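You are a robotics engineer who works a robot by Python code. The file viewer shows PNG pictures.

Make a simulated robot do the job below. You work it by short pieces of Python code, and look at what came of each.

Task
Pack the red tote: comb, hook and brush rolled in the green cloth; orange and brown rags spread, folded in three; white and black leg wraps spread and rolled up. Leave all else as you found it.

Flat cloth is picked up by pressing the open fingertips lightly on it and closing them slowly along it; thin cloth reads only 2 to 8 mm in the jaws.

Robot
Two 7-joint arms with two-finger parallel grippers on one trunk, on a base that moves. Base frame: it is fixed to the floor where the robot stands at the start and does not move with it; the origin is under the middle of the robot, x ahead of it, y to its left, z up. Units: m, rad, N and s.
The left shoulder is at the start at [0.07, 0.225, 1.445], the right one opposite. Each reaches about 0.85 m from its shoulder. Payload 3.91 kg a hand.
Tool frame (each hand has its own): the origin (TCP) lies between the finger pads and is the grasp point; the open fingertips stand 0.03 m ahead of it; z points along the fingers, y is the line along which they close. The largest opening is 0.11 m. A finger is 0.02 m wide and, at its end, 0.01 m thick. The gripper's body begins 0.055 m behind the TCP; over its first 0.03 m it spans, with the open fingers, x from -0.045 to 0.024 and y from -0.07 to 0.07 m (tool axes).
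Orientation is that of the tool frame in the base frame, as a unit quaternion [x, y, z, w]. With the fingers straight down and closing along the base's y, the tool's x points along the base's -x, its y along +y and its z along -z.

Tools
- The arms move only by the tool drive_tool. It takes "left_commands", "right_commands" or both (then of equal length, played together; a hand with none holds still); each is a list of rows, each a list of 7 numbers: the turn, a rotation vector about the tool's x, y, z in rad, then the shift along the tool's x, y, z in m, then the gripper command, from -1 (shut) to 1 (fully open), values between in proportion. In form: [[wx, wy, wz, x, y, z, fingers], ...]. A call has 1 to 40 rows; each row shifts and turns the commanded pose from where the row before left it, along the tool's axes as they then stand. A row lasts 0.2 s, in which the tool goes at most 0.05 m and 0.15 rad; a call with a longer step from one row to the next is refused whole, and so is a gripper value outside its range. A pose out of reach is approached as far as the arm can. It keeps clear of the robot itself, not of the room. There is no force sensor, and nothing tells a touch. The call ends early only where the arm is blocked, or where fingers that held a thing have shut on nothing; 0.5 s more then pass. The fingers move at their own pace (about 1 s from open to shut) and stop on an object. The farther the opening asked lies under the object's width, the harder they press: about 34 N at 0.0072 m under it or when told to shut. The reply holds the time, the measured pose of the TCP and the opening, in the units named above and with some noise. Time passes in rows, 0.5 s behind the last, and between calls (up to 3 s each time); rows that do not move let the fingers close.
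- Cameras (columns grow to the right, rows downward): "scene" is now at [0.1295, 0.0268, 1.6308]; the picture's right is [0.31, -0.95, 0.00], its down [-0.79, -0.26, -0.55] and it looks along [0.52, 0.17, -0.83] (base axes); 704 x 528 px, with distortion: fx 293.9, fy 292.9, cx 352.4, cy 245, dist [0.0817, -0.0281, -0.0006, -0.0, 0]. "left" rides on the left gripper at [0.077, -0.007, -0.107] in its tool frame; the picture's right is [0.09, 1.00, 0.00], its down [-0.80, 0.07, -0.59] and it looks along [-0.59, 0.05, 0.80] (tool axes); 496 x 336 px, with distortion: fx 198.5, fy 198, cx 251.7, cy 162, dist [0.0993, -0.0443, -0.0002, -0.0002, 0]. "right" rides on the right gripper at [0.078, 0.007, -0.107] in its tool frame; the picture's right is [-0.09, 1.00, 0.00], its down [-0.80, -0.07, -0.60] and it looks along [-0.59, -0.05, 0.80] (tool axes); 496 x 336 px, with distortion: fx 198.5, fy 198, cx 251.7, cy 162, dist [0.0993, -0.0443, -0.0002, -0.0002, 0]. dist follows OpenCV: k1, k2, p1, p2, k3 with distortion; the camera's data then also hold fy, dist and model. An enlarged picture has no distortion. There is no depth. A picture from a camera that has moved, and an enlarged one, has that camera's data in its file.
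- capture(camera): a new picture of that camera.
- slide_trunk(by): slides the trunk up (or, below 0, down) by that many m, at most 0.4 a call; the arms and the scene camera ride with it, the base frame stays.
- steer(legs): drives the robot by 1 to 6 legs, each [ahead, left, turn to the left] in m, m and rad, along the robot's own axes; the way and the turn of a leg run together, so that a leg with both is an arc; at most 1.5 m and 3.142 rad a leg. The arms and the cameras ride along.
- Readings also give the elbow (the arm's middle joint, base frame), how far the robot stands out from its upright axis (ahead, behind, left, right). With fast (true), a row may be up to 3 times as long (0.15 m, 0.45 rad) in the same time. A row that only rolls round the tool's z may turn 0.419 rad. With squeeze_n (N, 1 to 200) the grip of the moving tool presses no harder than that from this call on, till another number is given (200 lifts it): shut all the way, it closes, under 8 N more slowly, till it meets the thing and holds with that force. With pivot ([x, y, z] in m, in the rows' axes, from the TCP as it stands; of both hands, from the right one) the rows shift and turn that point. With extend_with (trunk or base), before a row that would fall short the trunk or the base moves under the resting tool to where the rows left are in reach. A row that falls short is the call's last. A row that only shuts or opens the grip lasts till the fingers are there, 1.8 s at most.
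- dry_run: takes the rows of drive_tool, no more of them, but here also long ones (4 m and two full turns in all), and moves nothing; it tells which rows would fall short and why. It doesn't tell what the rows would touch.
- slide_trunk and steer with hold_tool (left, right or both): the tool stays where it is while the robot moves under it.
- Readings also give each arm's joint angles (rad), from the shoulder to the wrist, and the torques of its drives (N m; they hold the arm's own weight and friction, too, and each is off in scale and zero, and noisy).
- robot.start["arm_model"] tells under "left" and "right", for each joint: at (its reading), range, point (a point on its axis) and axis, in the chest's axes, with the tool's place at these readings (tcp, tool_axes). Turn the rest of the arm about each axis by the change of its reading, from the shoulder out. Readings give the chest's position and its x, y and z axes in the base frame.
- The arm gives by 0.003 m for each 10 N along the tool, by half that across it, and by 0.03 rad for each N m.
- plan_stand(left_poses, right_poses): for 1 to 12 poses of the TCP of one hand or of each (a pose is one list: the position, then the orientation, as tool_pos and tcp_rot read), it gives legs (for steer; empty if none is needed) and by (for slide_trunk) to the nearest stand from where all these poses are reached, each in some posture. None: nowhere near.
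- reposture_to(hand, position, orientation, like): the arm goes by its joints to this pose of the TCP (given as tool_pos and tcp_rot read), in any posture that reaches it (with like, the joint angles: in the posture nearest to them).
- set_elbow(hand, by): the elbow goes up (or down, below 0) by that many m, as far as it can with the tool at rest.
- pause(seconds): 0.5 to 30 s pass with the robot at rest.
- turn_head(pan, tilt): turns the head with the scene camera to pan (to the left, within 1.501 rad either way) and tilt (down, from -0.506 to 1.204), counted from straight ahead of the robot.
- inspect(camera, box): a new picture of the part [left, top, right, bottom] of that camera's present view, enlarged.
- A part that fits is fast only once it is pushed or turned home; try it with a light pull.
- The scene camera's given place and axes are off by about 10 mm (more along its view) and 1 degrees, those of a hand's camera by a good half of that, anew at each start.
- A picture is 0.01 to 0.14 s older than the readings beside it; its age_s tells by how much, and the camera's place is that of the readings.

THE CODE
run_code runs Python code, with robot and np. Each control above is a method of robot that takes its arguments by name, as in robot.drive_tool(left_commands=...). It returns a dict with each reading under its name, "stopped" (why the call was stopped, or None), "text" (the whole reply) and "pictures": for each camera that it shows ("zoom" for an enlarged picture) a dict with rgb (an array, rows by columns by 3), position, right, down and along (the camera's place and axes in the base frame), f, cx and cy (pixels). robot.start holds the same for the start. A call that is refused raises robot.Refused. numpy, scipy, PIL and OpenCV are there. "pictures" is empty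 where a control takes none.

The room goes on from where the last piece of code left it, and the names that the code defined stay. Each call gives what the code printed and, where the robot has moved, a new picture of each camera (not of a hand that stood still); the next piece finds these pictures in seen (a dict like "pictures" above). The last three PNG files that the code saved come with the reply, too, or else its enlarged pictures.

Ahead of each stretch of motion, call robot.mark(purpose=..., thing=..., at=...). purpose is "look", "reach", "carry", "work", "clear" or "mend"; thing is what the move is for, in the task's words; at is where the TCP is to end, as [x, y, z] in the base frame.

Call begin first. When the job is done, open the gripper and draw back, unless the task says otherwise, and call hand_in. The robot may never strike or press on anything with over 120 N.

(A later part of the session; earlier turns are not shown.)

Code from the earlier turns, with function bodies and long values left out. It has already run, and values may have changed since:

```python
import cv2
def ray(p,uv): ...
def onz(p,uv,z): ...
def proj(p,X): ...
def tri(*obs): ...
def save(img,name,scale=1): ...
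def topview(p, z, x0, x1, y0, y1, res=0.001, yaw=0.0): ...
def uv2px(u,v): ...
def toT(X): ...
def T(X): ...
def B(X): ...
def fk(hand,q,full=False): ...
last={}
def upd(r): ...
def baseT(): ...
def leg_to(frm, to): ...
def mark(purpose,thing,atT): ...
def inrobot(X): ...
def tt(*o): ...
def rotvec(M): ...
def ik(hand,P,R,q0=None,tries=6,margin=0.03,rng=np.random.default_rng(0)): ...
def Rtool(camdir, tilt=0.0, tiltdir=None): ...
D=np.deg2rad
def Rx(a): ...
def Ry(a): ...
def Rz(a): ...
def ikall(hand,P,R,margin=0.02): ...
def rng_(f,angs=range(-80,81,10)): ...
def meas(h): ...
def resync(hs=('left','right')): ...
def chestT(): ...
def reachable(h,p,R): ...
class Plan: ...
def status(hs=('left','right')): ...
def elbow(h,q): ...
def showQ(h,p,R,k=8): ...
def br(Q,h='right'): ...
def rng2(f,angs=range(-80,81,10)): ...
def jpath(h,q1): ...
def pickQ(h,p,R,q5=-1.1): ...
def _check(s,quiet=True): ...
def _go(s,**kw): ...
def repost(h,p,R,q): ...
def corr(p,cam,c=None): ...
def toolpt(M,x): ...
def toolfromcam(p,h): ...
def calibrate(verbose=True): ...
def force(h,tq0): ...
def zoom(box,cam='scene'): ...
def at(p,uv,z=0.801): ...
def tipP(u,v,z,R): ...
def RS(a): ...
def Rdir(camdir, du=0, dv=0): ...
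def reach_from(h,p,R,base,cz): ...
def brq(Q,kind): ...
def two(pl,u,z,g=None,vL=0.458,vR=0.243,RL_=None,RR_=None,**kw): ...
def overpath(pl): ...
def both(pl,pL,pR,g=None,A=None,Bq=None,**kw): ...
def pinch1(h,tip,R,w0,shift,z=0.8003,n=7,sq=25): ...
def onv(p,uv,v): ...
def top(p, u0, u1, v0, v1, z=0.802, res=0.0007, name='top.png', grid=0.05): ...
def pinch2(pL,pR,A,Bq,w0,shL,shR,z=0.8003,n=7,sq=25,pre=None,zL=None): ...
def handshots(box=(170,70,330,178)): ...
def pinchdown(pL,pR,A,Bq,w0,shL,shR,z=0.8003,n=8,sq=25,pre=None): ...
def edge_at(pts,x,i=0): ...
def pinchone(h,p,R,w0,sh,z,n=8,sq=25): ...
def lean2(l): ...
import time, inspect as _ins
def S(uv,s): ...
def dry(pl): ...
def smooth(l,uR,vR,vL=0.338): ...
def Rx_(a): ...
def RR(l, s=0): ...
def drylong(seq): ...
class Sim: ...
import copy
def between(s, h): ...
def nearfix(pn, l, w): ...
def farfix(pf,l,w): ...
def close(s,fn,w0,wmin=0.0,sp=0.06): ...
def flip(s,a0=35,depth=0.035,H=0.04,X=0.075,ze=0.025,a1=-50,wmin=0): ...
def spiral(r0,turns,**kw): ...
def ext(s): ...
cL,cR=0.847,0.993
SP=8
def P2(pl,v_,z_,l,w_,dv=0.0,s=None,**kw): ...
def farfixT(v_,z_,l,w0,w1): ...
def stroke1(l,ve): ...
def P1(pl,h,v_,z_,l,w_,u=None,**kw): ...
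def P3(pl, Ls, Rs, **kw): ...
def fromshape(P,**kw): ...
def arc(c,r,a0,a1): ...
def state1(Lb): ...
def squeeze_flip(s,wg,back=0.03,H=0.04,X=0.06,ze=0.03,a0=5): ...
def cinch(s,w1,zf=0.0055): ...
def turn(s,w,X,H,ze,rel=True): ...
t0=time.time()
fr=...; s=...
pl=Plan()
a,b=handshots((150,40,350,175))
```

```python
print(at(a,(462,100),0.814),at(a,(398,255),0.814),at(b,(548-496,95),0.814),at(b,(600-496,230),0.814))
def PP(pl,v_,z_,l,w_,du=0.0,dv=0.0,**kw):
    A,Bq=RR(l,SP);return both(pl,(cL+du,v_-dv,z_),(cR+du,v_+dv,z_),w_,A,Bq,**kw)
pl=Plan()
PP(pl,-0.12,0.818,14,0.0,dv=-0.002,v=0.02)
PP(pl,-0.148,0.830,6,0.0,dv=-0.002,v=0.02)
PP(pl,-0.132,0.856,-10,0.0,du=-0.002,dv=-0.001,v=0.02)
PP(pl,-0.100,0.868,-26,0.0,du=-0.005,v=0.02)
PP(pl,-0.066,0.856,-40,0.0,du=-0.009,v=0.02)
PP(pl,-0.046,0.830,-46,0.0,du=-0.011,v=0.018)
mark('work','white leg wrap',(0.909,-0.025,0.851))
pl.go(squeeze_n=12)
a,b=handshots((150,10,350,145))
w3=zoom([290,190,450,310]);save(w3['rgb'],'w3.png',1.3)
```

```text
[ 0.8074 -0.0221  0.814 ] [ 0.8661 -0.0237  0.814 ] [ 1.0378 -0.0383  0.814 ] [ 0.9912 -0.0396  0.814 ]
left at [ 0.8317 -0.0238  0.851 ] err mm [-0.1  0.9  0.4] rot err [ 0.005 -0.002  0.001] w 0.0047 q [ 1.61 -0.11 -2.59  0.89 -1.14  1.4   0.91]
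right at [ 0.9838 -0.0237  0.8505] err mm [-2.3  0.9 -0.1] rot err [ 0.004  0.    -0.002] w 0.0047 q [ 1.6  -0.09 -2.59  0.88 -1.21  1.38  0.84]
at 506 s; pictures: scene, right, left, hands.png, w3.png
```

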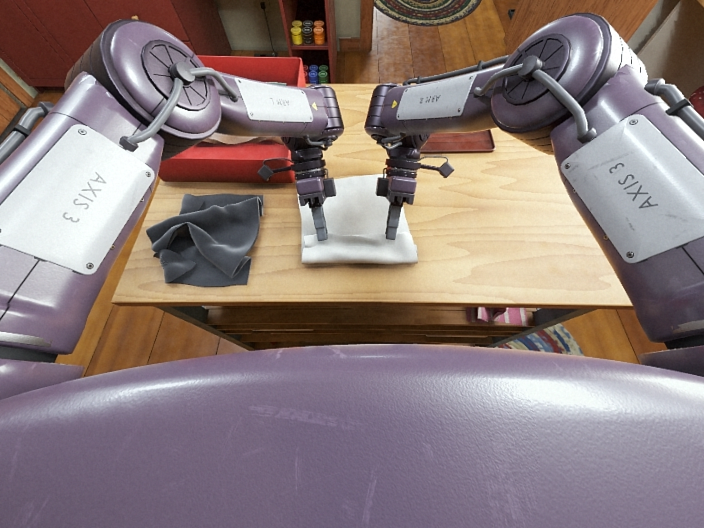

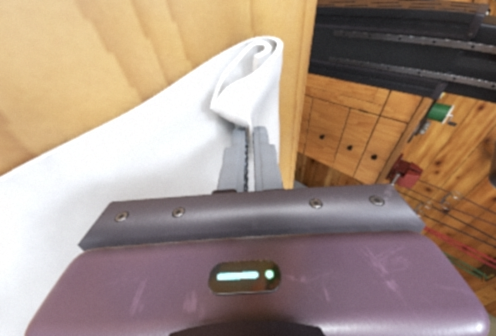

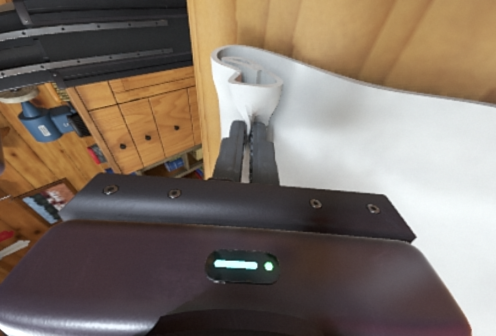

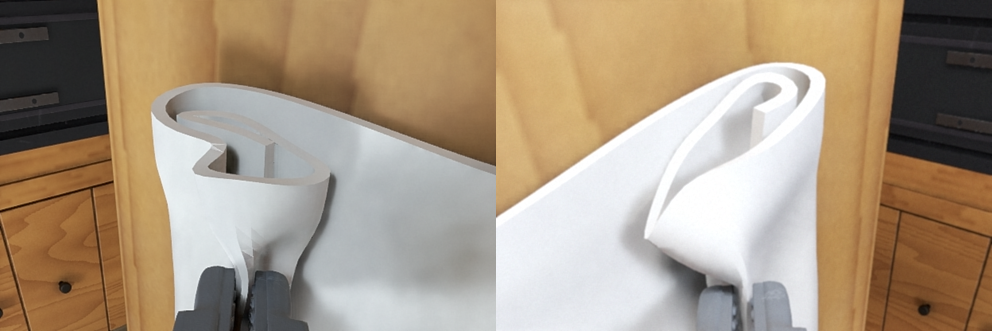

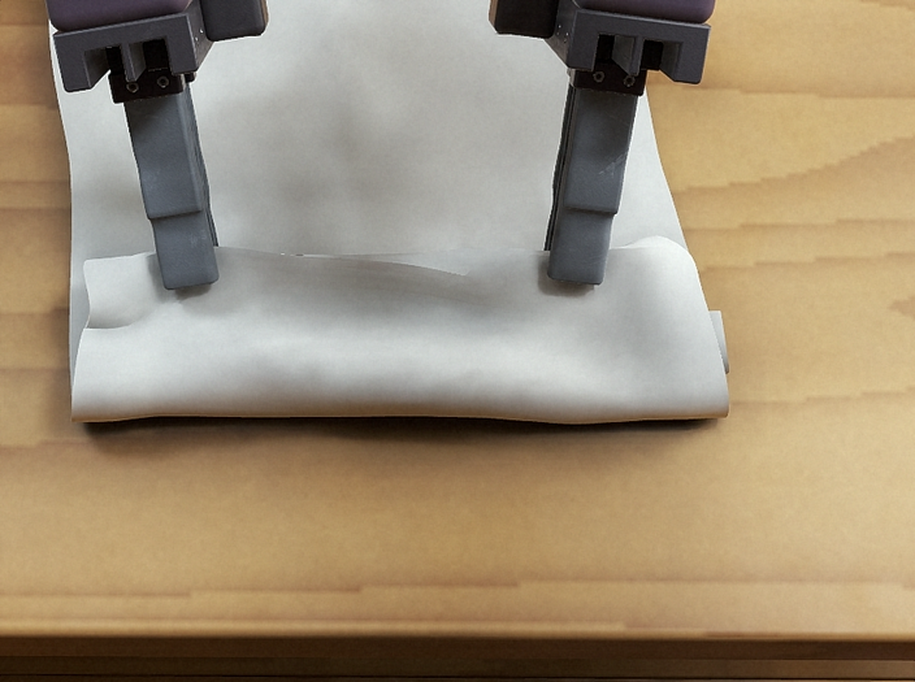

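```python
cL-=0.011;cR-=0.011
mark('work','white leg wrap',(0.909,-0.095,0.90))
l=-46
pl=Plan();P2(pl,-0.042,0.823,-44,0.0,n=1);v2,z2=farfixT(-0.042,0.822,-44,0.005,0.022);P2(pl,v2+0.002,z2-0.001,-44,0.022,n=2).hold(2)
P2(pl,-0.018,0.830,-36,0.026,v=0.014);P2(pl,-0.002,0.855,-26,0.034,v=0.018);P2(pl,-0.04,0.88,-5,0.05,v=0.03);P2(pl,-0.085,0.872,20,0.055,v=0.03)
pl.go(squeeze_n=12)
a,b=handshots((150,0,350,135))
```

```text
left at [ 0.8315 -0.0946  0.9004] err mm [-0.3  0.6  0.5] rot err [ 0.005 -0.003  0.002] w 0.0556 q [ 1.85  0.53 -2.12  2.27 -0.99 -0.41  1.61]
right at [ 0.984  -0.0954  0.9005] err mm [-2.2 -0.2  0.6] rot err [ 0.006 -0.001 -0.   ] w 0.0556 q [ 1.83  0.59 -2.1   2.29 -1.01 -0.43  1.57]
at 511 s; pictures: scene, right, left, hands.png
```

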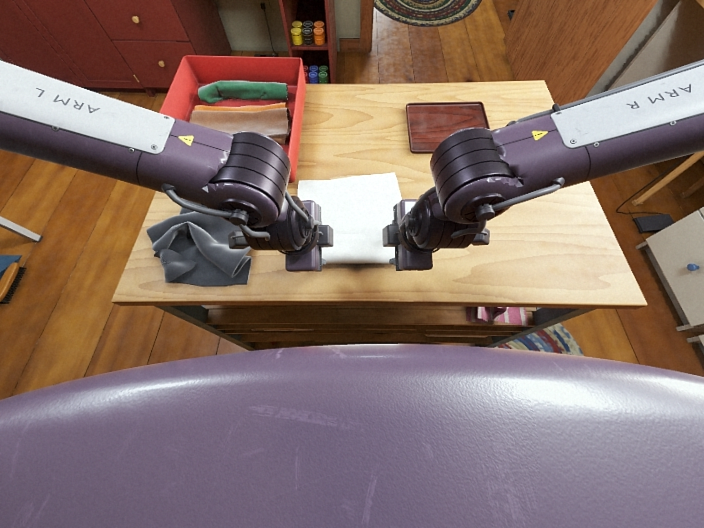

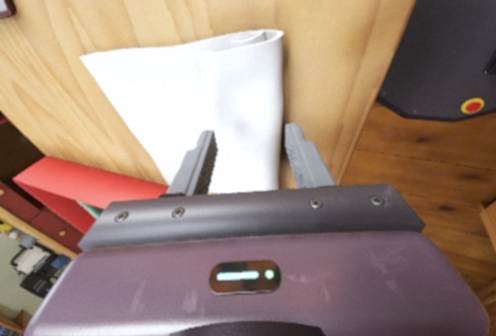

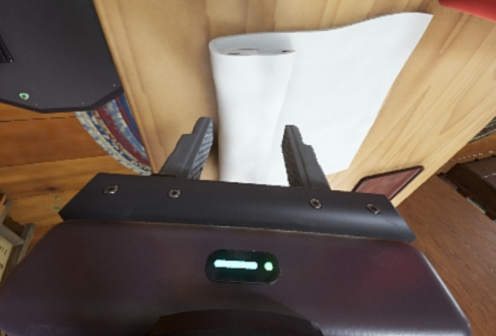

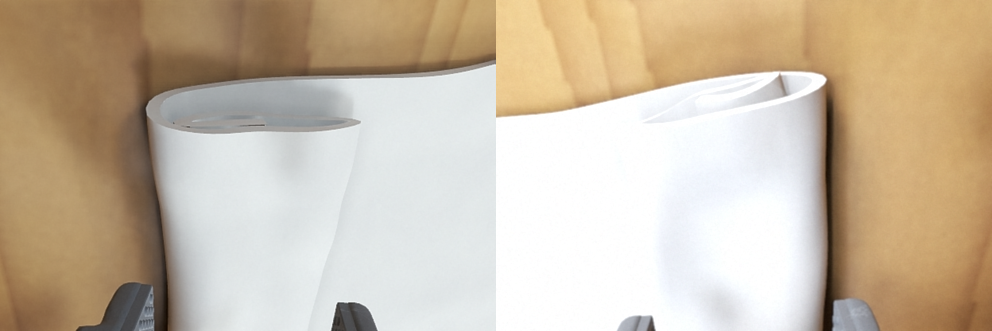

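```python
fa=corr(seen['left'],'left');fb=corr(seen['right'],'right');fs=corr(seen['scene'],'scene')
print('rear L',[at(a,uv,0.816) for uv in[(147,112),(160,200),(168,320)]])
print('front L',[at(a,uv,0.812) for uv in[(360,124),(340,210),(320,290)]])
print('rear R',[at(b,(x-496,y),0.815) for x,y in[(826,82),(826,200),(826,300)]])
print('front R',[at(b,(x-496,y),0.812) for x,y in[(643,124),(660,220),(668,300)]])
print('tail',at(fa,(433,15),0.805),at(fs,(299,181),0.805),at(fb,(81,57),0.805),at(fs,(396,173),0.805))
print('side L',[at(fa,uv,0.805) for uv in[(250,34),(300,31),(350,26),(400,13)]])
print('side R',[at(fb,uv,0.805) for uv in[(230,35),(180,44),(130,49)]])
```

```text
rear L [array([ 0.792 , -0.1009,  0.816 ]), array([ 0.8207, -0.0977,  0.816 ]), array([ 0.8742, -0.0962,  0.816 ])]
front L [array([ 0.7975, -0.02  ,  0.812 ]), array([ 0.8312, -0.0204,  0.812 ]), array([ 0.8709, -0.0215,  0.812 ])]
rear R [array([ 1.0376, -0.0969,  0.815 ]), array([ 1.0007, -0.0978,  0.815 ]), array([ 0.9583, -0.0989,  0.815 ])]
front R [array([ 1.0236, -0.0273,  0.812 ]), array([ 0.9861, -0.0257,  0.812 ]), array([ 0.9451, -0.0206,  0.812 ])]
tail [0.768  0.1393 0.805 ] [0.7666 0.1361 0.805 ] [1.0095 0.1573 0.805 ] [1.0124 0.158  0.805 ]
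side L [array([ 0.7855, -0.0637,  0.805 ]), array([ 0.783 , -0.0161,  0.805 ]), array([0.779, 0.037, 0.805]), array([0.7679, 0.0916, 0.805 ])]
side R [array([ 1.0351, -0.0474,  0.805 ]), array([1.0273, 0.0074, 0.805 ]), array([1.0209, 0.0734, 0.805 ])]
at 511 s; pictures: none, as the robot has not moved
```

```python
mark('work','white leg wrap',(0.909,-0.095,0.836))
pl=Plan();P2(pl,-0.086,0.838,20,0.048,v=0.02);P2(pl,-0.0785,0.8135,20,0.048,v=0.013).hold(1)
P2(pl,-0.084,0.8065,20,0.0,n=6).hold(2)
pl.go(squeeze_n=14)
assert min(last['left_width'],last['right_width'])>0.006
a0,b0=zoom([150,40,350,175],'left'),zoom([150,40,350,175],'right')
pl=Plan()
PP(pl,-0.118,0.818,14,0.0,v=0.02)
PP(pl,-0.148,0.830,6,0.0,v=0.02)
PP(pl,-0.133,0.857,-10,0.0,du=-0.002,v=0.02)
PP(pl,-0.100,0.870,-26,0.0,du=-0.005,v=0.02)
PP(pl,-0.066,0.858,-40,0.0,du=-0.007,dv=0.001,v=0.02)
PP(pl,-0.046,0.832,-45,0.0,du=-0.009,dv=0.002,v=0.018)
mark('work','white leg wrap',(0.90,-0.025,0.853))
pl.go(squeeze_n=14)
a,b=zoom([150,10,350,145],'left'),zoom([150,10,350,145],'right')
save(np.concatenate([np.concatenate([a0['rgb'],b0['rgb']],1),np.concatenate([a['rgb'],b['rgb']],1)],0),'hands.png')
w3=zoom([290,190,450,310]);save(w3['rgb'],'w3.png',1.3)
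```

```text
left at [ 0.8323 -0.0941  0.8369] err mm [0.5 0.1 2.5] rot err [ 0.004 -0.008 -0.001] w 0.0164 q [ 1.71  0.48 -2.22  2.15 -0.83 -0.54  1.48]
right at [ 0.9833 -0.0943  0.8369] err mm [-2.9 -0.1  2.5] rot err [0.005 0.003 0.003] w 0.0169 q [ 1.68  0.55 -2.2   2.17 -0.84 -0.56  1.43]
left at [ 0.8225 -0.0275  0.8533] err mm [-0.4 -0.5  0.3] rot err [ 0.007 -0.004  0.005] w 0.0127 q [ 1.62 -0.04 -2.52  0.96 -1.18  1.31  0.89]
right at [ 0.9746 -0.023   0.8529] err mm [-2.6  0.  -0.1] rot err [ 0.009  0.005 -0.004] w 0.0086 q [ 1.6  -0.08 -2.54  0.89 -1.22  1.34  0.85]
at 518 s; pictures: scene, right, left, hands.png, w3.png
```

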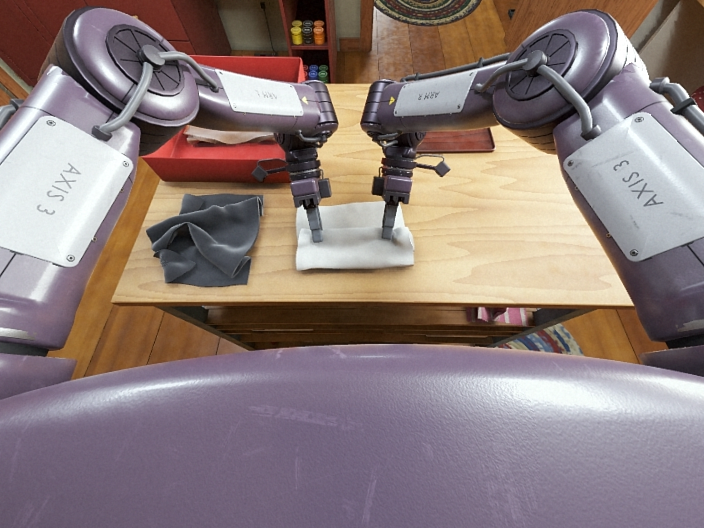

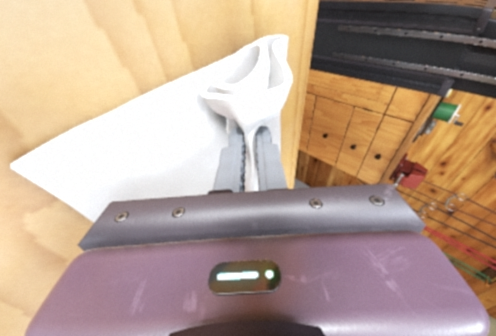

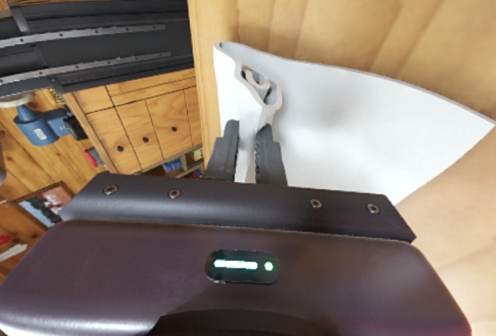

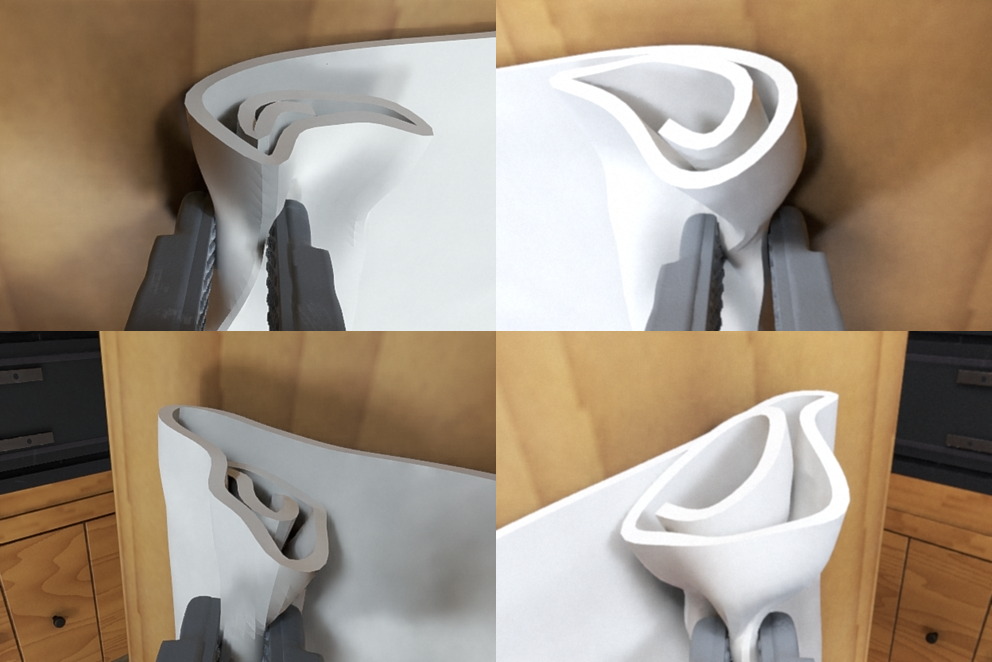

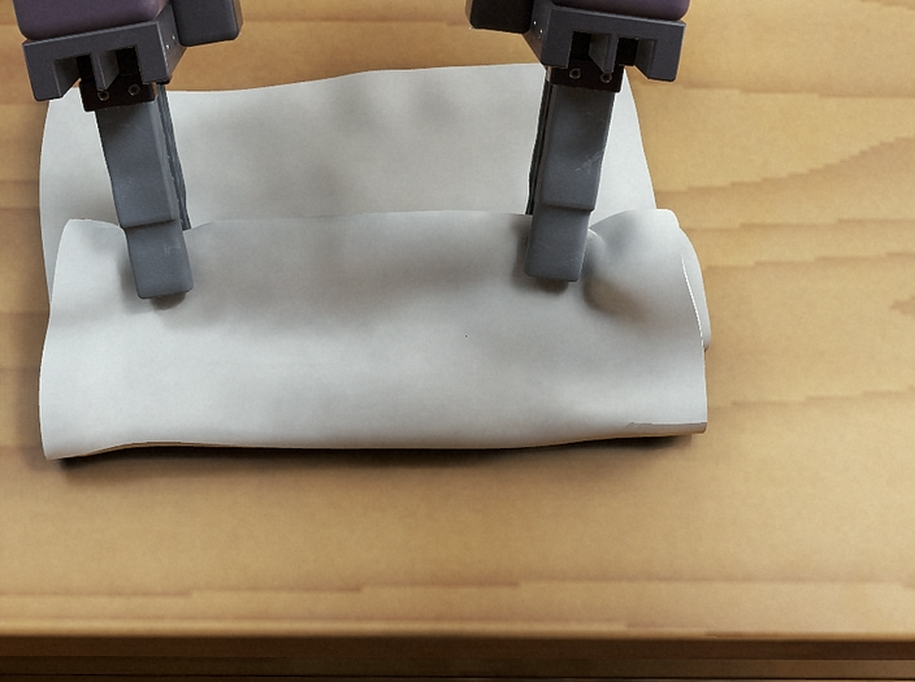

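```python
cL-=0.009;cR-=0.009
mark('work','white leg wrap',(0.90,-0.06,0.85))
pl=Plan();P2(pl,-0.056,0.842,-46,0.0,dv=0.002,v=0.012);P2(pl,-0.080,0.840,-49,0.0,dv=0.002,v=0.012);P2(pl,-0.084,0.829,-50,0.0,dv=0.002,v=0.012)
pl.go(squeeze_n=14)
a,b=handshots((150,10,350,145))
w3=zoom([280,190,440,310]);save(w3['rgb'],'w3.png',1.3)
```

```text
left at [ 0.8228 -0.0632  0.8483] err mm [-0.1  0.1  0.2] rot err [ 0.002 -0.003  0.003] w 0.0127 q [ 1.6  -0.01 -2.48  1.04 -1.22  1.29  0.9 ]
right at [ 0.9744 -0.0592  0.8481] err mm [-2.8  0.   0. ] rot err [ 0.01   0.006 -0.003] w 0.0086 q [ 1.61 -0.02 -2.48  1.03 -1.19  1.3   0.92]
at 519 s; pictures: scene, right, left, hands.png, w3.png
```

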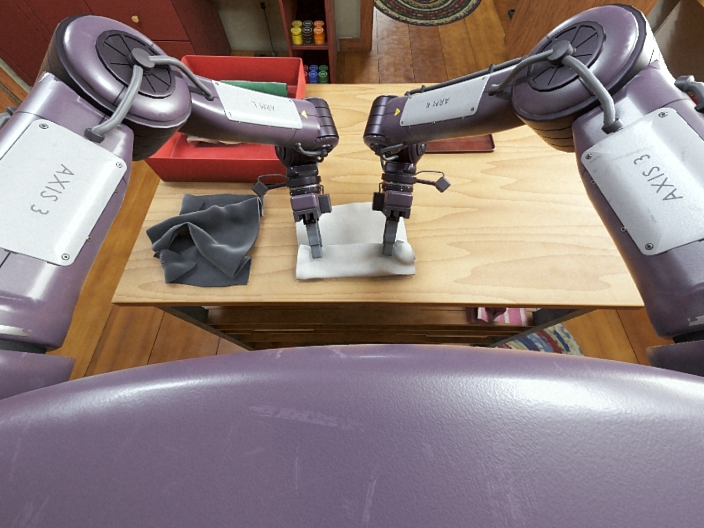

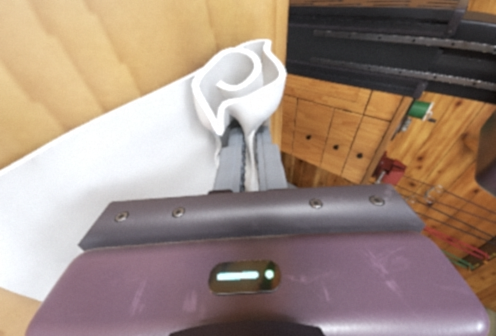

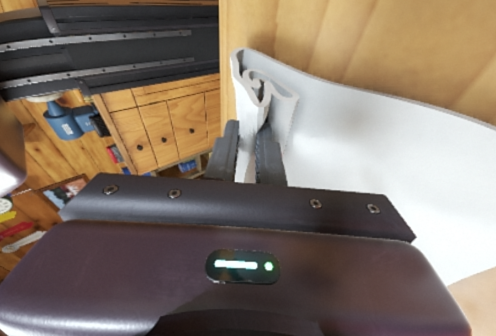

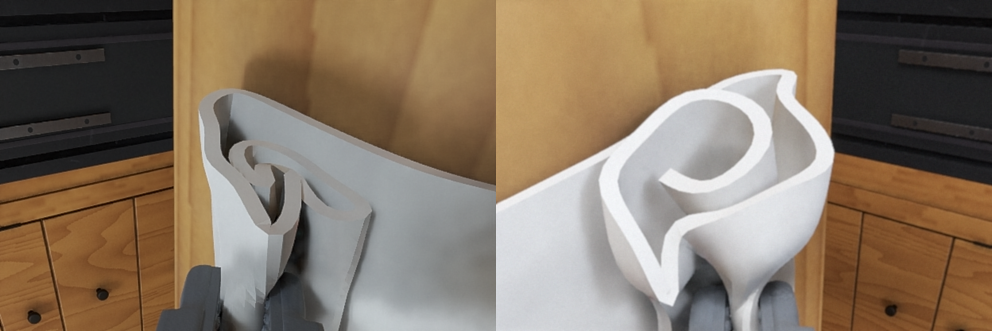

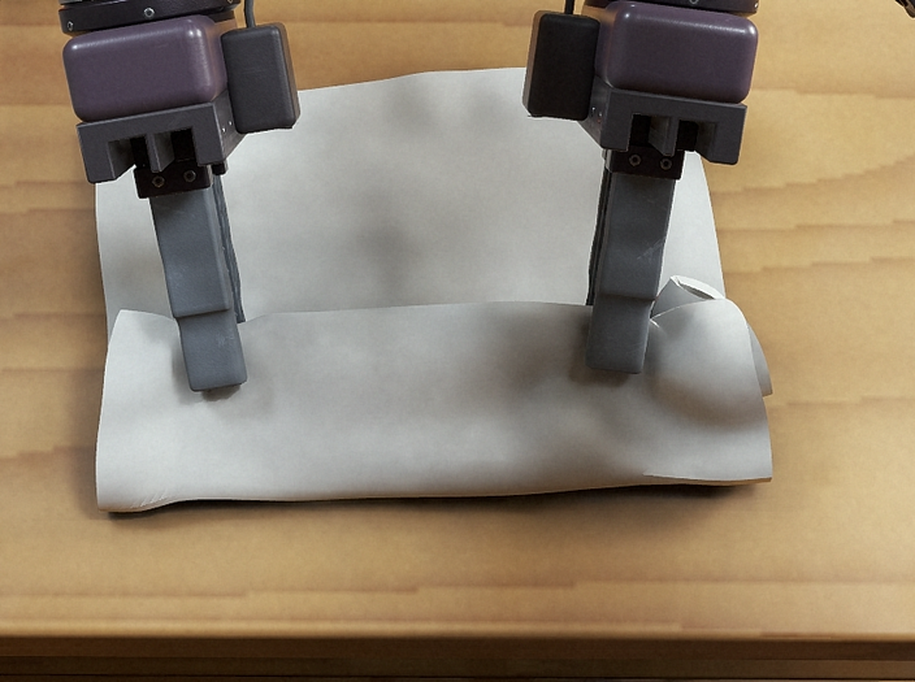

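```python
mark('work','white leg wrap',(0.90,-0.085,0.90))
pl=Plan();P2(pl,-0.066,0.836,-46,0.0,dv=0.002,v=0.012)
v2,z2=farfixT(-0.064,0.834,-45,0.011,0.03);P2(pl,v2,z2,-45,0.03,dv=0.002,n=2).hold(2)
P2(pl,-0.04,0.862,-32,0.04,v=0.016);P2(pl,-0.075,0.875,0,0.10,v=0.03)
pl.go(squeeze_n=14)
a,b=handshots((150,0,350,135))
w3=zoom([280,190,440,310]);save(w3['rgb'],'w3.png',1.3)
```

```text
left at [ 0.8233 -0.0755  0.9054] err mm [ 0.5 -0.5  0.7] rot err [0.001 0.002 0.   ] w 0.1001 q [ 1.86  0.55 -2.07  2.03 -1.02  0.1   1.44]
right at [ 0.9748 -0.0756  0.9053] err mm [-2.3 -0.6  0.6] rot err [ 0.004 -0.001  0.   ] w 0.0998 q [ 1.86  0.54 -2.07  2.03 -1.01  0.1   1.45]
at 523 s; pictures: scene, right, left, hands.png, w3.png
```

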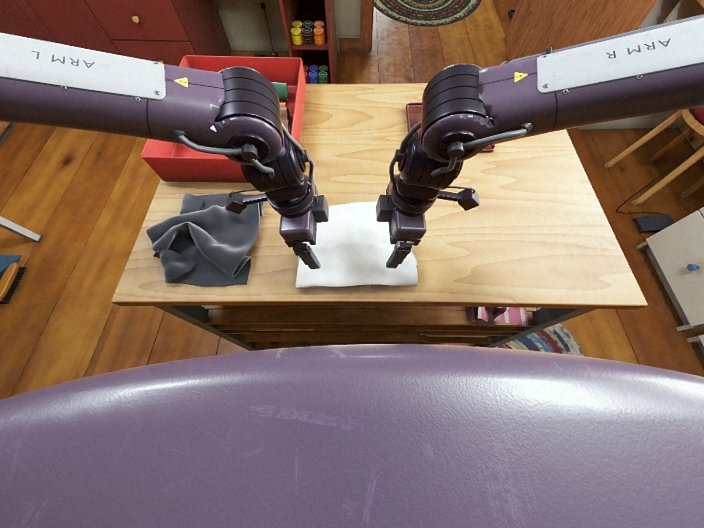

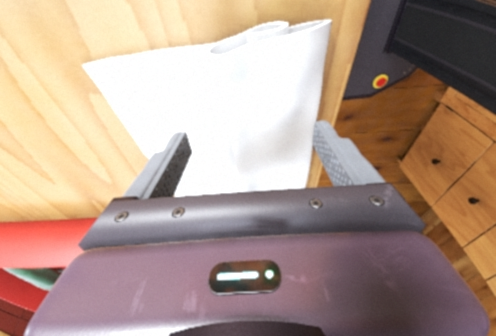

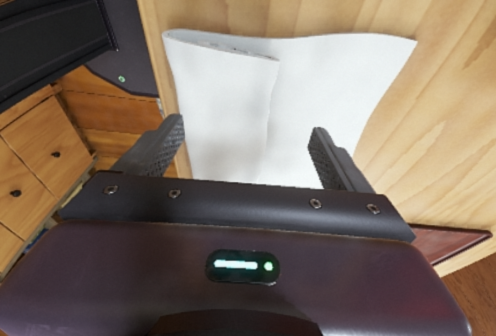

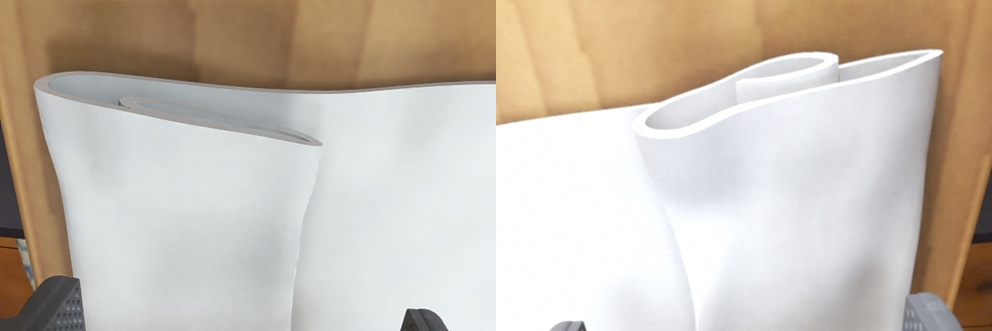

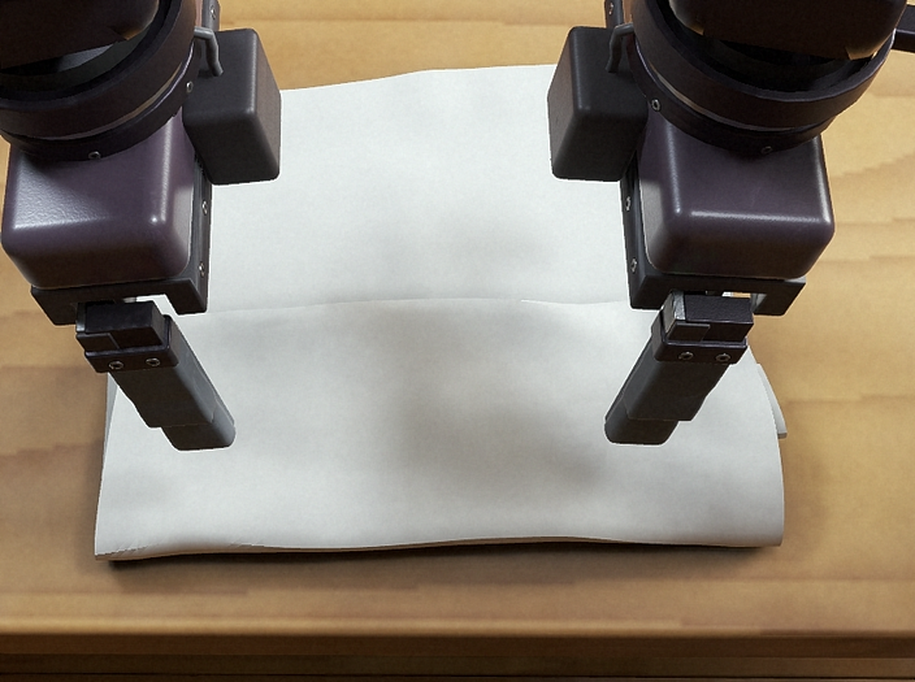

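```python
fa=corr(seen['left'],'left');fb=corr(seen['right'],'right');fs=corr(seen['scene'],'scene')
print('rear L',[at(a,uv,0.81) for uv in[(35,86),(60,190),(72,270)]])
print('front L',[at(a,uv,0.81) for uv in[(322,143),(303,230),(292,320)]],'inner',at(a,(119,102),0.812))
print('rear R',[at(b,(x-496,y),0.81) for x,y in[(943,52),(924,160),(912,280)]])
print('front R',[at(b,(x-496,y),0.815) for x,y in[(633,128),(675,230),(692,310)]],'inner',at(b,(838-496,58),0.812),'edge',at(b,(737-496,82),0.812))
print('tail',at(fa,(417,42),0.805),at(fb,(82,65),0.805))
```

```text
rear L [array([ 0.7842, -0.1516,  0.81  ]), array([ 0.8197, -0.1493,  0.81  ]), array([ 0.8552, -0.1502,  0.81  ])]
front L [array([ 0.7927, -0.0508,  0.81  ]), array([ 0.8265, -0.0522,  0.81  ]), array([ 0.8717, -0.0501,  0.81  ])] inner [ 0.7858 -0.1229  0.812 ]
rear R [array([ 1.0304, -0.1461,  0.81  ]), array([ 0.9967, -0.1453,  0.81  ]), array([ 0.9455, -0.1483,  0.81  ])]
front R [array([ 1.018 , -0.0417,  0.815 ]), array([ 0.98  , -0.0493,  0.815 ]), array([ 0.9418, -0.05  ,  0.815 ])] inner [ 1.032  -0.1118  0.812 ] edge [ 1.028  -0.0787  0.812 ]
tail [0.7712 0.0621 0.805 ] [1.0131 0.0733 0.805 ]
at 523 s; pictures: none, as the robot has not moved
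```

```python
class Sim2(Sim):
    def __init__(s,**kw):
        Sim.__init__(s,**kw);s.ff=np.zeros((4,s.n));s.H=np.array([[0,0.3,0,0.05],[0,0.3,0,0.05]],float)
    def allf(s,H): return s.fingers(H[0])+s.fingers(H[1])
    def mv(s,T_,a=None,b=None,snap=0):
        H0=s.H.copy();H1=H0.copy()
        if a is not None:H1[0]=a
        if b is not None:H1[1]=b
        N=max(1,int(T_/s.dt));f0=s.allf(H0)
        for k in range(N):
            if k%8==0:s.pairs()
            f1=s.allf(H0+(H1-H0)*(k+1)/N);s.step(f0,f1);f0=f1
        s.H=H1
        if snap:s.snap()
        return s
    def snap(s): s.frames.append((s.x.copy(),s.H.copy()))
    def show(s,name='sim.png',v0=-0.04,v1=0.16,cols=5,fr=None):
        sc=280/(v1-v0);ims=[]
        for x,H in (fr or s.frames):
            im=np.full((130,280,3),255,np.uint8);P=lambda p:np.round(np.stack([(p[...,0]-v0)*sc,122-p[...,1]*sc],-1)*8).astype(np.int32)
            cv2.line(im,(0,122),(280,122),(150,100,0),1)
            for h,col in zip(H,((170,170,170),(170,220,170))):
                for c,a,y in s.fingers(h): cv2.fillPoly(im,[P(np.array([c+i*0.04*a+j*0.005*y for i,j in((1,1),(1,-1),(-1,-1),(-1,1))]))],col,cv2.LINE_AA,3)
            cv2.polylines(im,[P(x)],False,(0,0,200),2,cv2.LINE_AA,3);cv2.circle(im,tuple(int(q) for q in P(x[0])//8),2,(255,0,0),-1);im[:,-1]=0;ims.append(im)
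        while len(ims)%cols: ims.append(np.full_like(ims[0],255))
        save(np.concatenate([np.concatenate(ims[i:i+cols],1) for i in range(0,len(ims),cols)],0),name)
def shape2(P,**kw):
    s=Sim2(**kw);P=np.array(P,float);d=np.r_[0,np.cumsum(np.linalg.norm(np.diff(P,axis=0),axis=1))];q=np.arange(s.n)*s.ds
    s.x=np.stack([np.interp(q,d,P[:,0]),np.interp(q,d,P[:,1])],1);return s
def state2(**kw):
    P=[(0.064,0.0182)]+arc((0.037,0.0122),0.006,90,270)+arc((0.090,0.0143),0.0081,-90,90)+arc((0.012,0.0122),0.0102,90,270)+[(0.6,0.002)]
    s=shape2(P,**kw);s.mv(0.5,snap=1);return s
t0=time.time();fr=[]
for Lb,mu in[(0.012,(0.5,0.5,1.0)),(0.012,(0.6,0.9,1.2)),(0.015,(0.5,0.6,1.0))]:
    s=state2(Lb=Lb,mu=mu);e=ext(s);pn=(e[0]-0.003,0.005)
    s.H[0]=nearfix((pn[0],0.04),0,0.11);s.mv(0.15,nearfix(pn,0,0.11))
    for w in(0.075,0.055,0.04,0.028): s.mv(0.35,nearfix(pn,0,w),snap=1)
    fr+=s.frames;print(ext(s))
s.show(fr=fr);print(time.time()-t0)
```

```text
[-0.0056  0.0235  0.0386 -1.2645  0.2209]
[-0.0056  0.0244  0.0412 -1.5136  0.2209]
[-0.0044  0.0244  0.0594 -1.7971  0.2209]
10.134469509124756
at 523 s; pictures: sim.png
```

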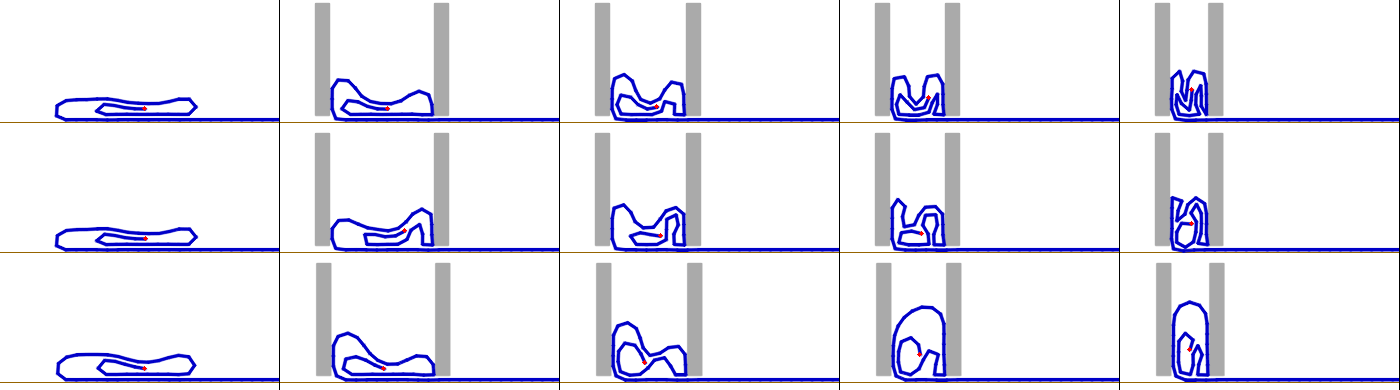

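```python
def release(s,w,l=-46):
    e=s.H[0];pf=(e[0]+w/2*np.cos(D(l)),e[1]+w/2*np.sin(D(l)));s.mv(0.25,np.array(farfix(pf,l,w+0.016))+[0.004,0,0,0])
    s.mv(0.35,s.H[0]+[0.028,0.008,8,0]);s.mv(0.3,s.H[0]+[0.012,0.03,10,0]);s.mv(0.4,snap=1)
def start_rw(X=0.045,**kw):
    P=[(0.0041,0.013)]+[(0.0041,0.032)]+arc((0.002,0.032),0.0021,0,180)+[(0,0.012)]+arc((0.010,0.012),0.010,180,270)+[(0.6,0.002)]
    s=shape2(P,**kw);s.H[0]=(0.002,0.014,0,0.0075);s.mv(0.15,(0.002,0.014,0,0.0068),snap=0);w=0.0068
    s.mv(0.3,(0.002+0.45*X,0.028,-25,w));s.mv(0.3,(0.002+X,0.02,-46,w),snap=1);release(s,w);return s
def flip2(s,nl,a0=20,bite=0.6,f=0.4,k=1.0,show=True):
    vr,vf,h,tn,_=ext(s);b=vf-vr;top=nl*s.t
    pn=np.array([vr-0.003,0.0005+0.01*np.sin(D(a0))]);w0=(b*bite+0.003)/np.cos(D(a0))
    hh=np.array(nearfix(pn,a0,w0));s.H[0]=hh+[-0.012,0.04,0,0];s.mv(0.2,hh)
    w=w0
    while True:
        lim=max(between(s,s.H[0])*s.t-0.0015,0.005)
        if w<=lim+1e-4:break
        w2=max(lim,w-0.003);pn[0]+=f*(w-w2);pn[1]=max(pn[1],top-0.002-w2*np.sin(D(a0)));s.mv(0.05,nearfix(pn,a0,w2));w=w2
    s.snap();c=s.H[0].copy();r=max(0.008,ext(s)[1]-c[0]-0.004);X=k*(2*r);ze=0.0045+(w/2+0.01)*0.72+0.004
    s.mv(0.25,(c[0]+0.1*X,0.008+0.75*r,-5,w));s.mv(0.25,(c[0]+0.55*X,max(ze,0.010+r),-30,w));s.mv(0.25,(c[0]+X,ze,-46,w),snap=1);release(s,w)
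    print(' w %.3f r %.3f'%(w,r),np.round(ext(s),3))
t0=time.time();fr=[]
for Lb in(0.012,0.015):
    s=start_rw(Lb=Lb,X=0.055);print(Lb,np.round(ext(s),3))
    for nl in(3,4):flip2(s,nl)
    fr+=s.frames
s.show(fr=fr,v0=-0.02,v1=0.2,cols=4);print(time.time()-t0)
```

```text
0.012 [ 0.006  0.06   0.015 -0.5    0.392]
 w 0.007 r 0.034 [ 0.015  0.065  0.023 -0.796  0.392]
 w 0.005 r 0.053 [ 0.017  0.082  0.015 -0.5    0.392]
0.015 [ 0.015  0.077  0.018 -0.499  0.392]
 w 0.007 r 0.035 [ 0.032  0.087  0.025 -0.997  0.392]
 w 0.007 r 0.030 [ 0.044  0.101  0.025 -1.002  0.392]
18.969010591506958
at 523 s; pictures: sim.png
```

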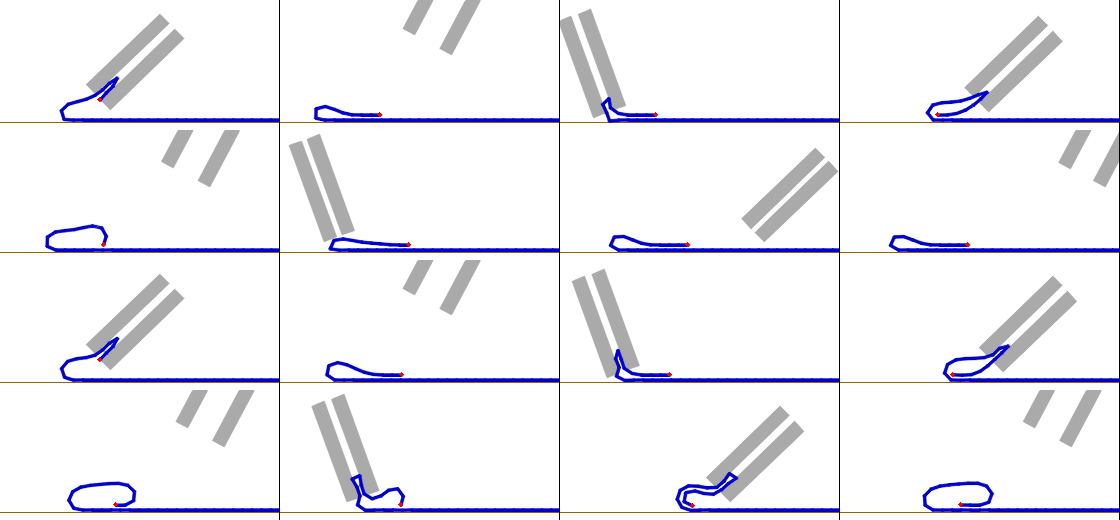

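```python
mark('work','white leg wrap',(0.90,-0.112,0.837))
pl=Plan();P2(pl,-0.104,0.838,10,0.048,dv=0.003,v=0.02);P2(pl,-0.1015,0.8105,10,0.048,dv=0.003,v=0.012).hold(1)
P2(pl,-0.102,0.8075,12,0.0,dv=0.003,n=7).hold(2)
pl.go(squeeze_n=20)
a,b=handshots((150,40,350,175))
```

```text
left at [ 0.8237 -0.1116  0.8394] err mm [ 0.9 -0.4  2.8] rot err [ 0.001 -0.007 -0.001] w 0.0177 q [ 1.71  0.54 -2.19  2.16 -0.87 -0.38  1.47]
right at [ 0.9744 -0.1055  0.8386] err mm [-2.8 -0.3  2. ] rot err [0.004 0.005 0.006] w 0.0179 q [ 1.71  0.52 -2.18  2.14 -0.88 -0.37  1.48]
at 527 s; pictures: scene, right, left, hands.png
```

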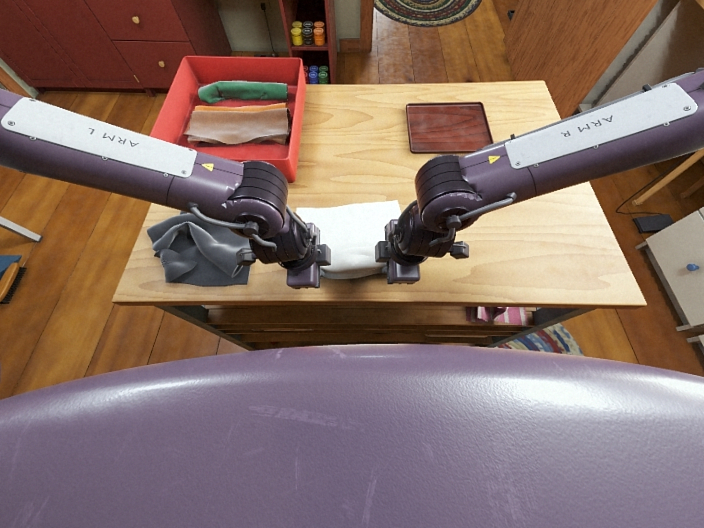

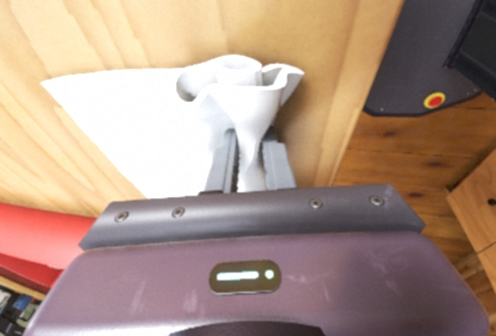

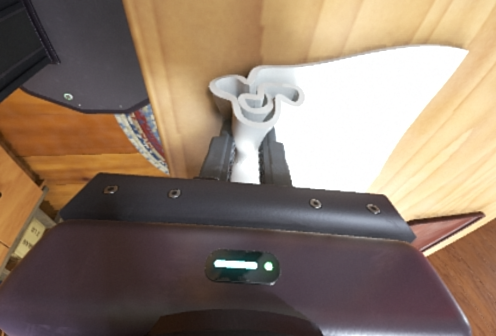

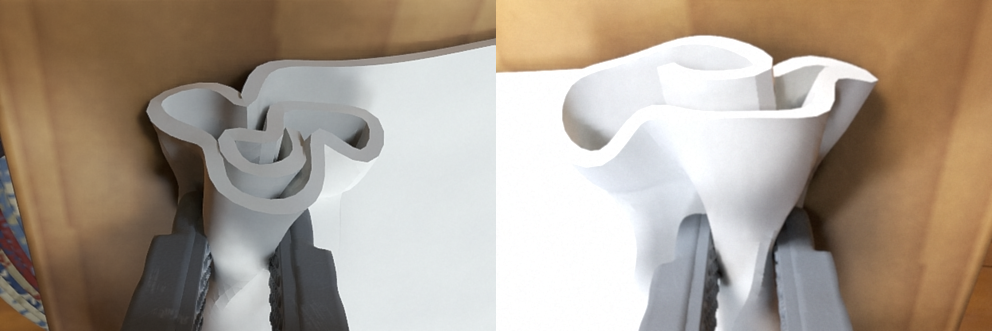

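```python
mark('work','white leg wrap',(0.90,-0.11,0.88))
pl=Plan();P2(pl,-0.106,0.832,2,0.0,dv=0.003,v=0.014);P2(pl,-0.116,0.852,-14,0.0,dv=0.002,v=0.014)
pl.go(squeeze_n=20)
a,b=handshots((150,30,350,165))
w3=zoom([280,190,440,310]);save(w3['rgb'],'w3.png',1.3)
```

```text
left at [ 0.8228 -0.1109  0.881 ] err mm [-0.  -0.1  0.2] rot err [ 0.004 -0.008  0.003] w 0.0153 q [ 1.78  0.53 -2.09  1.95 -1.03  0.29  1.41]
right at [ 0.9753 -0.1069  0.8811] err mm [-1.9 -0.1  0.3] rot err [0.    0.008 0.002] w 0.0117 q [ 1.77  0.51 -2.08  1.93 -1.03  0.3   1.41]
at 529 s; pictures: scene, right, left, hands.png, w3.png
```

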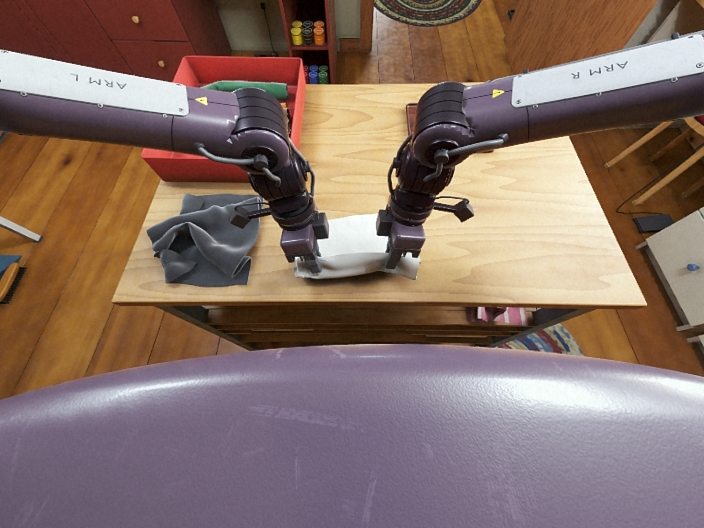

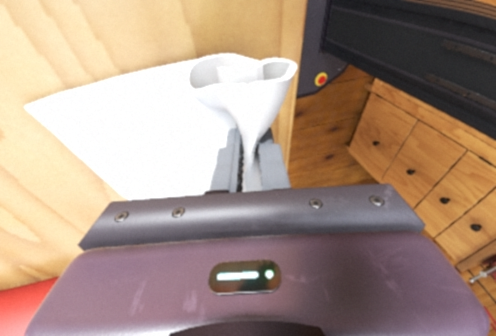

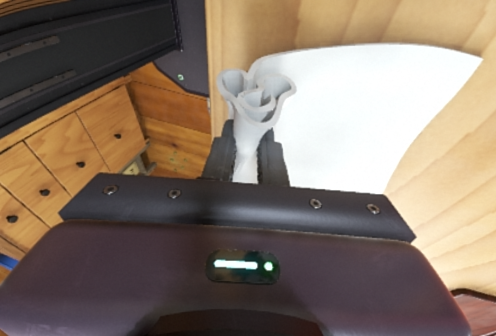

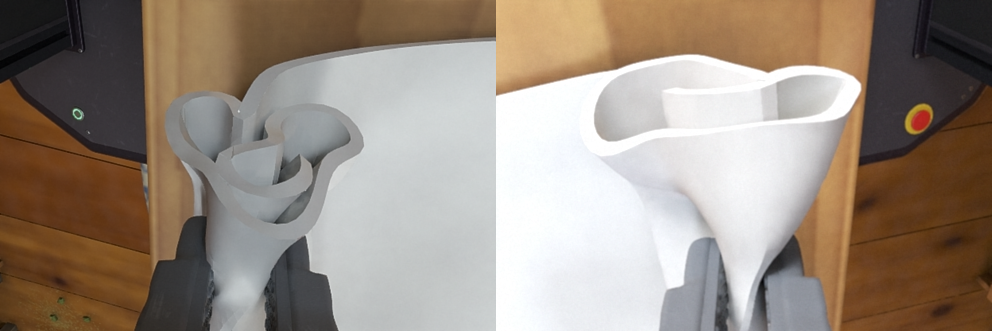

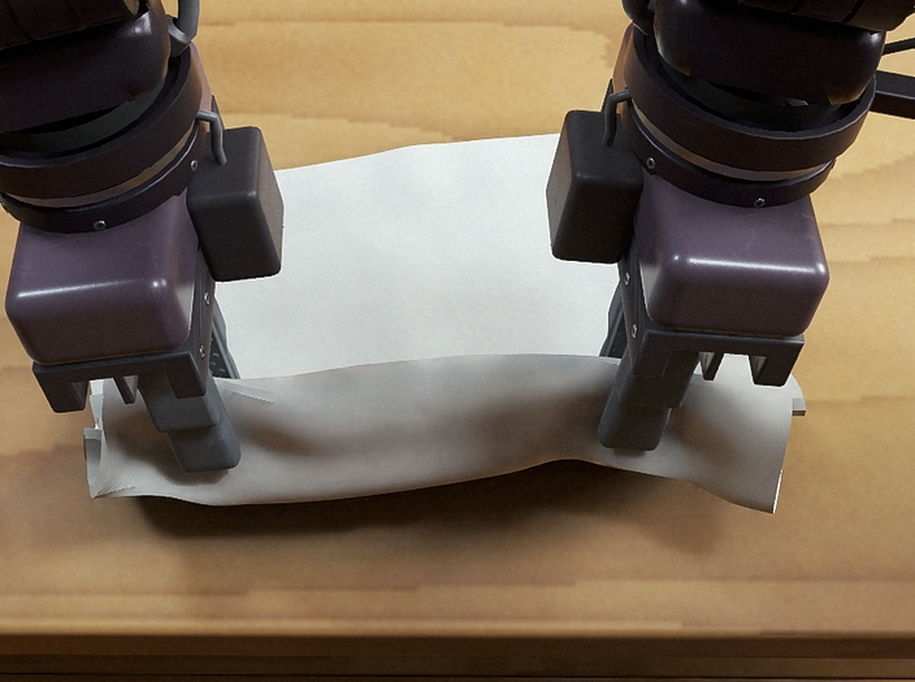

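```python
def loop1(b,flap,**kw):
    P=[(b-flap,0.0062)]+arc((b-0.009,0.0132),0.007,-90,90)+arc((0.011,0.0111),0.0091,90,270)+[(0.6,0.002)]
    s=shape2(P,**kw);s.mv(0.5,snap=1);return s
def tread(s,gap=0.003,lean=0,w=0.0,shots=False):
    vr,vf,h,tn,_=ext(s);b=vf-vr
    def solid():
        vm=np.linspace(vr+0.3*b,vf-0.3*b,4);return max(np.sum((s.x[1:,0]-q)*(s.x[:-1,0]-q)<0) for q in vm)
    n=solid();z=(n+0.5)*s.t+gap;v0=vr+0.006
    s.H[0]=(v0-0.006,h+0.01,lean,w);s.mv(0.15,(v0,z,lean,w),snap=shots)
    s.mv(0.4,(v0+b,z+0.001,lean,w),snap=shots);s.mv(0.4,(v0+2*b+0.005,z+0.001,lean,w),snap=shots);s.mv(0.2,(v0+2*b+0.02,z+0.03,lean,w));s.mv(0.3,snap=1)
    print(' n',n,'z %.3f'%z,np.round(ext(s),3))
t0=time.time();fr=[]
for Lb,mu in[(0.012,(0.5,0.7,1.0)),(0.015,(0.5,0.7,1.0))]:
    s=loop1(0.056,0.046,Lb=Lb,mu=mu);print(Lb,np.round(ext(s),3))
    tread(s,shots=True)
    for k in range(5): tread(s)
    fr+=s.frames
s.show(fr=fr,v0=-0.03,v1=0.33,cols=5);print(time.time()-t0)
```

```text
0.012 [-0.005  0.054  0.018 -0.999  0.331]
 n 3 z 0.017 [-0.017  0.041  0.019 -1.     0.331]
 n 3 z 0.017 [-0.026  0.033  0.018 -1.003  0.331]
 n 3 z 0.017 [-0.046  0.014  0.019 -0.69   0.331]
 n 2 z 0.013 [-0.049  0.013  0.014 -0.5    0.331]
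 n 2 z 0.013 [-0.048  0.013  0.014 -0.5    0.331]
 n 2 z 0.013 [-0.048  0.014  0.014 -0.5    0.331]
0.015 [-0.009  0.047  0.025 -0.999  0.331]
 n 3 z 0.017 [ 0.03   0.087  0.029 -1.451  0.331]
 n 4 z 0.021 [ 0.051  0.109  0.026 -1.564  0.331]
 n 4 z 0.021 [ 0.059  0.118  0.025 -1.52   0.331]
 n 4 z 0.021 [ 0.06   0.119  0.025 -1.519  0.331]
 n 4 z 0.021 [ 0.06   0.119  0.025 -1.518  0.331]
 n 4 z 0.021 [ 0.06   0.119  0.025 -1.519  0.331]
22.96238350868225
at 529 s; pictures: sim.png
```

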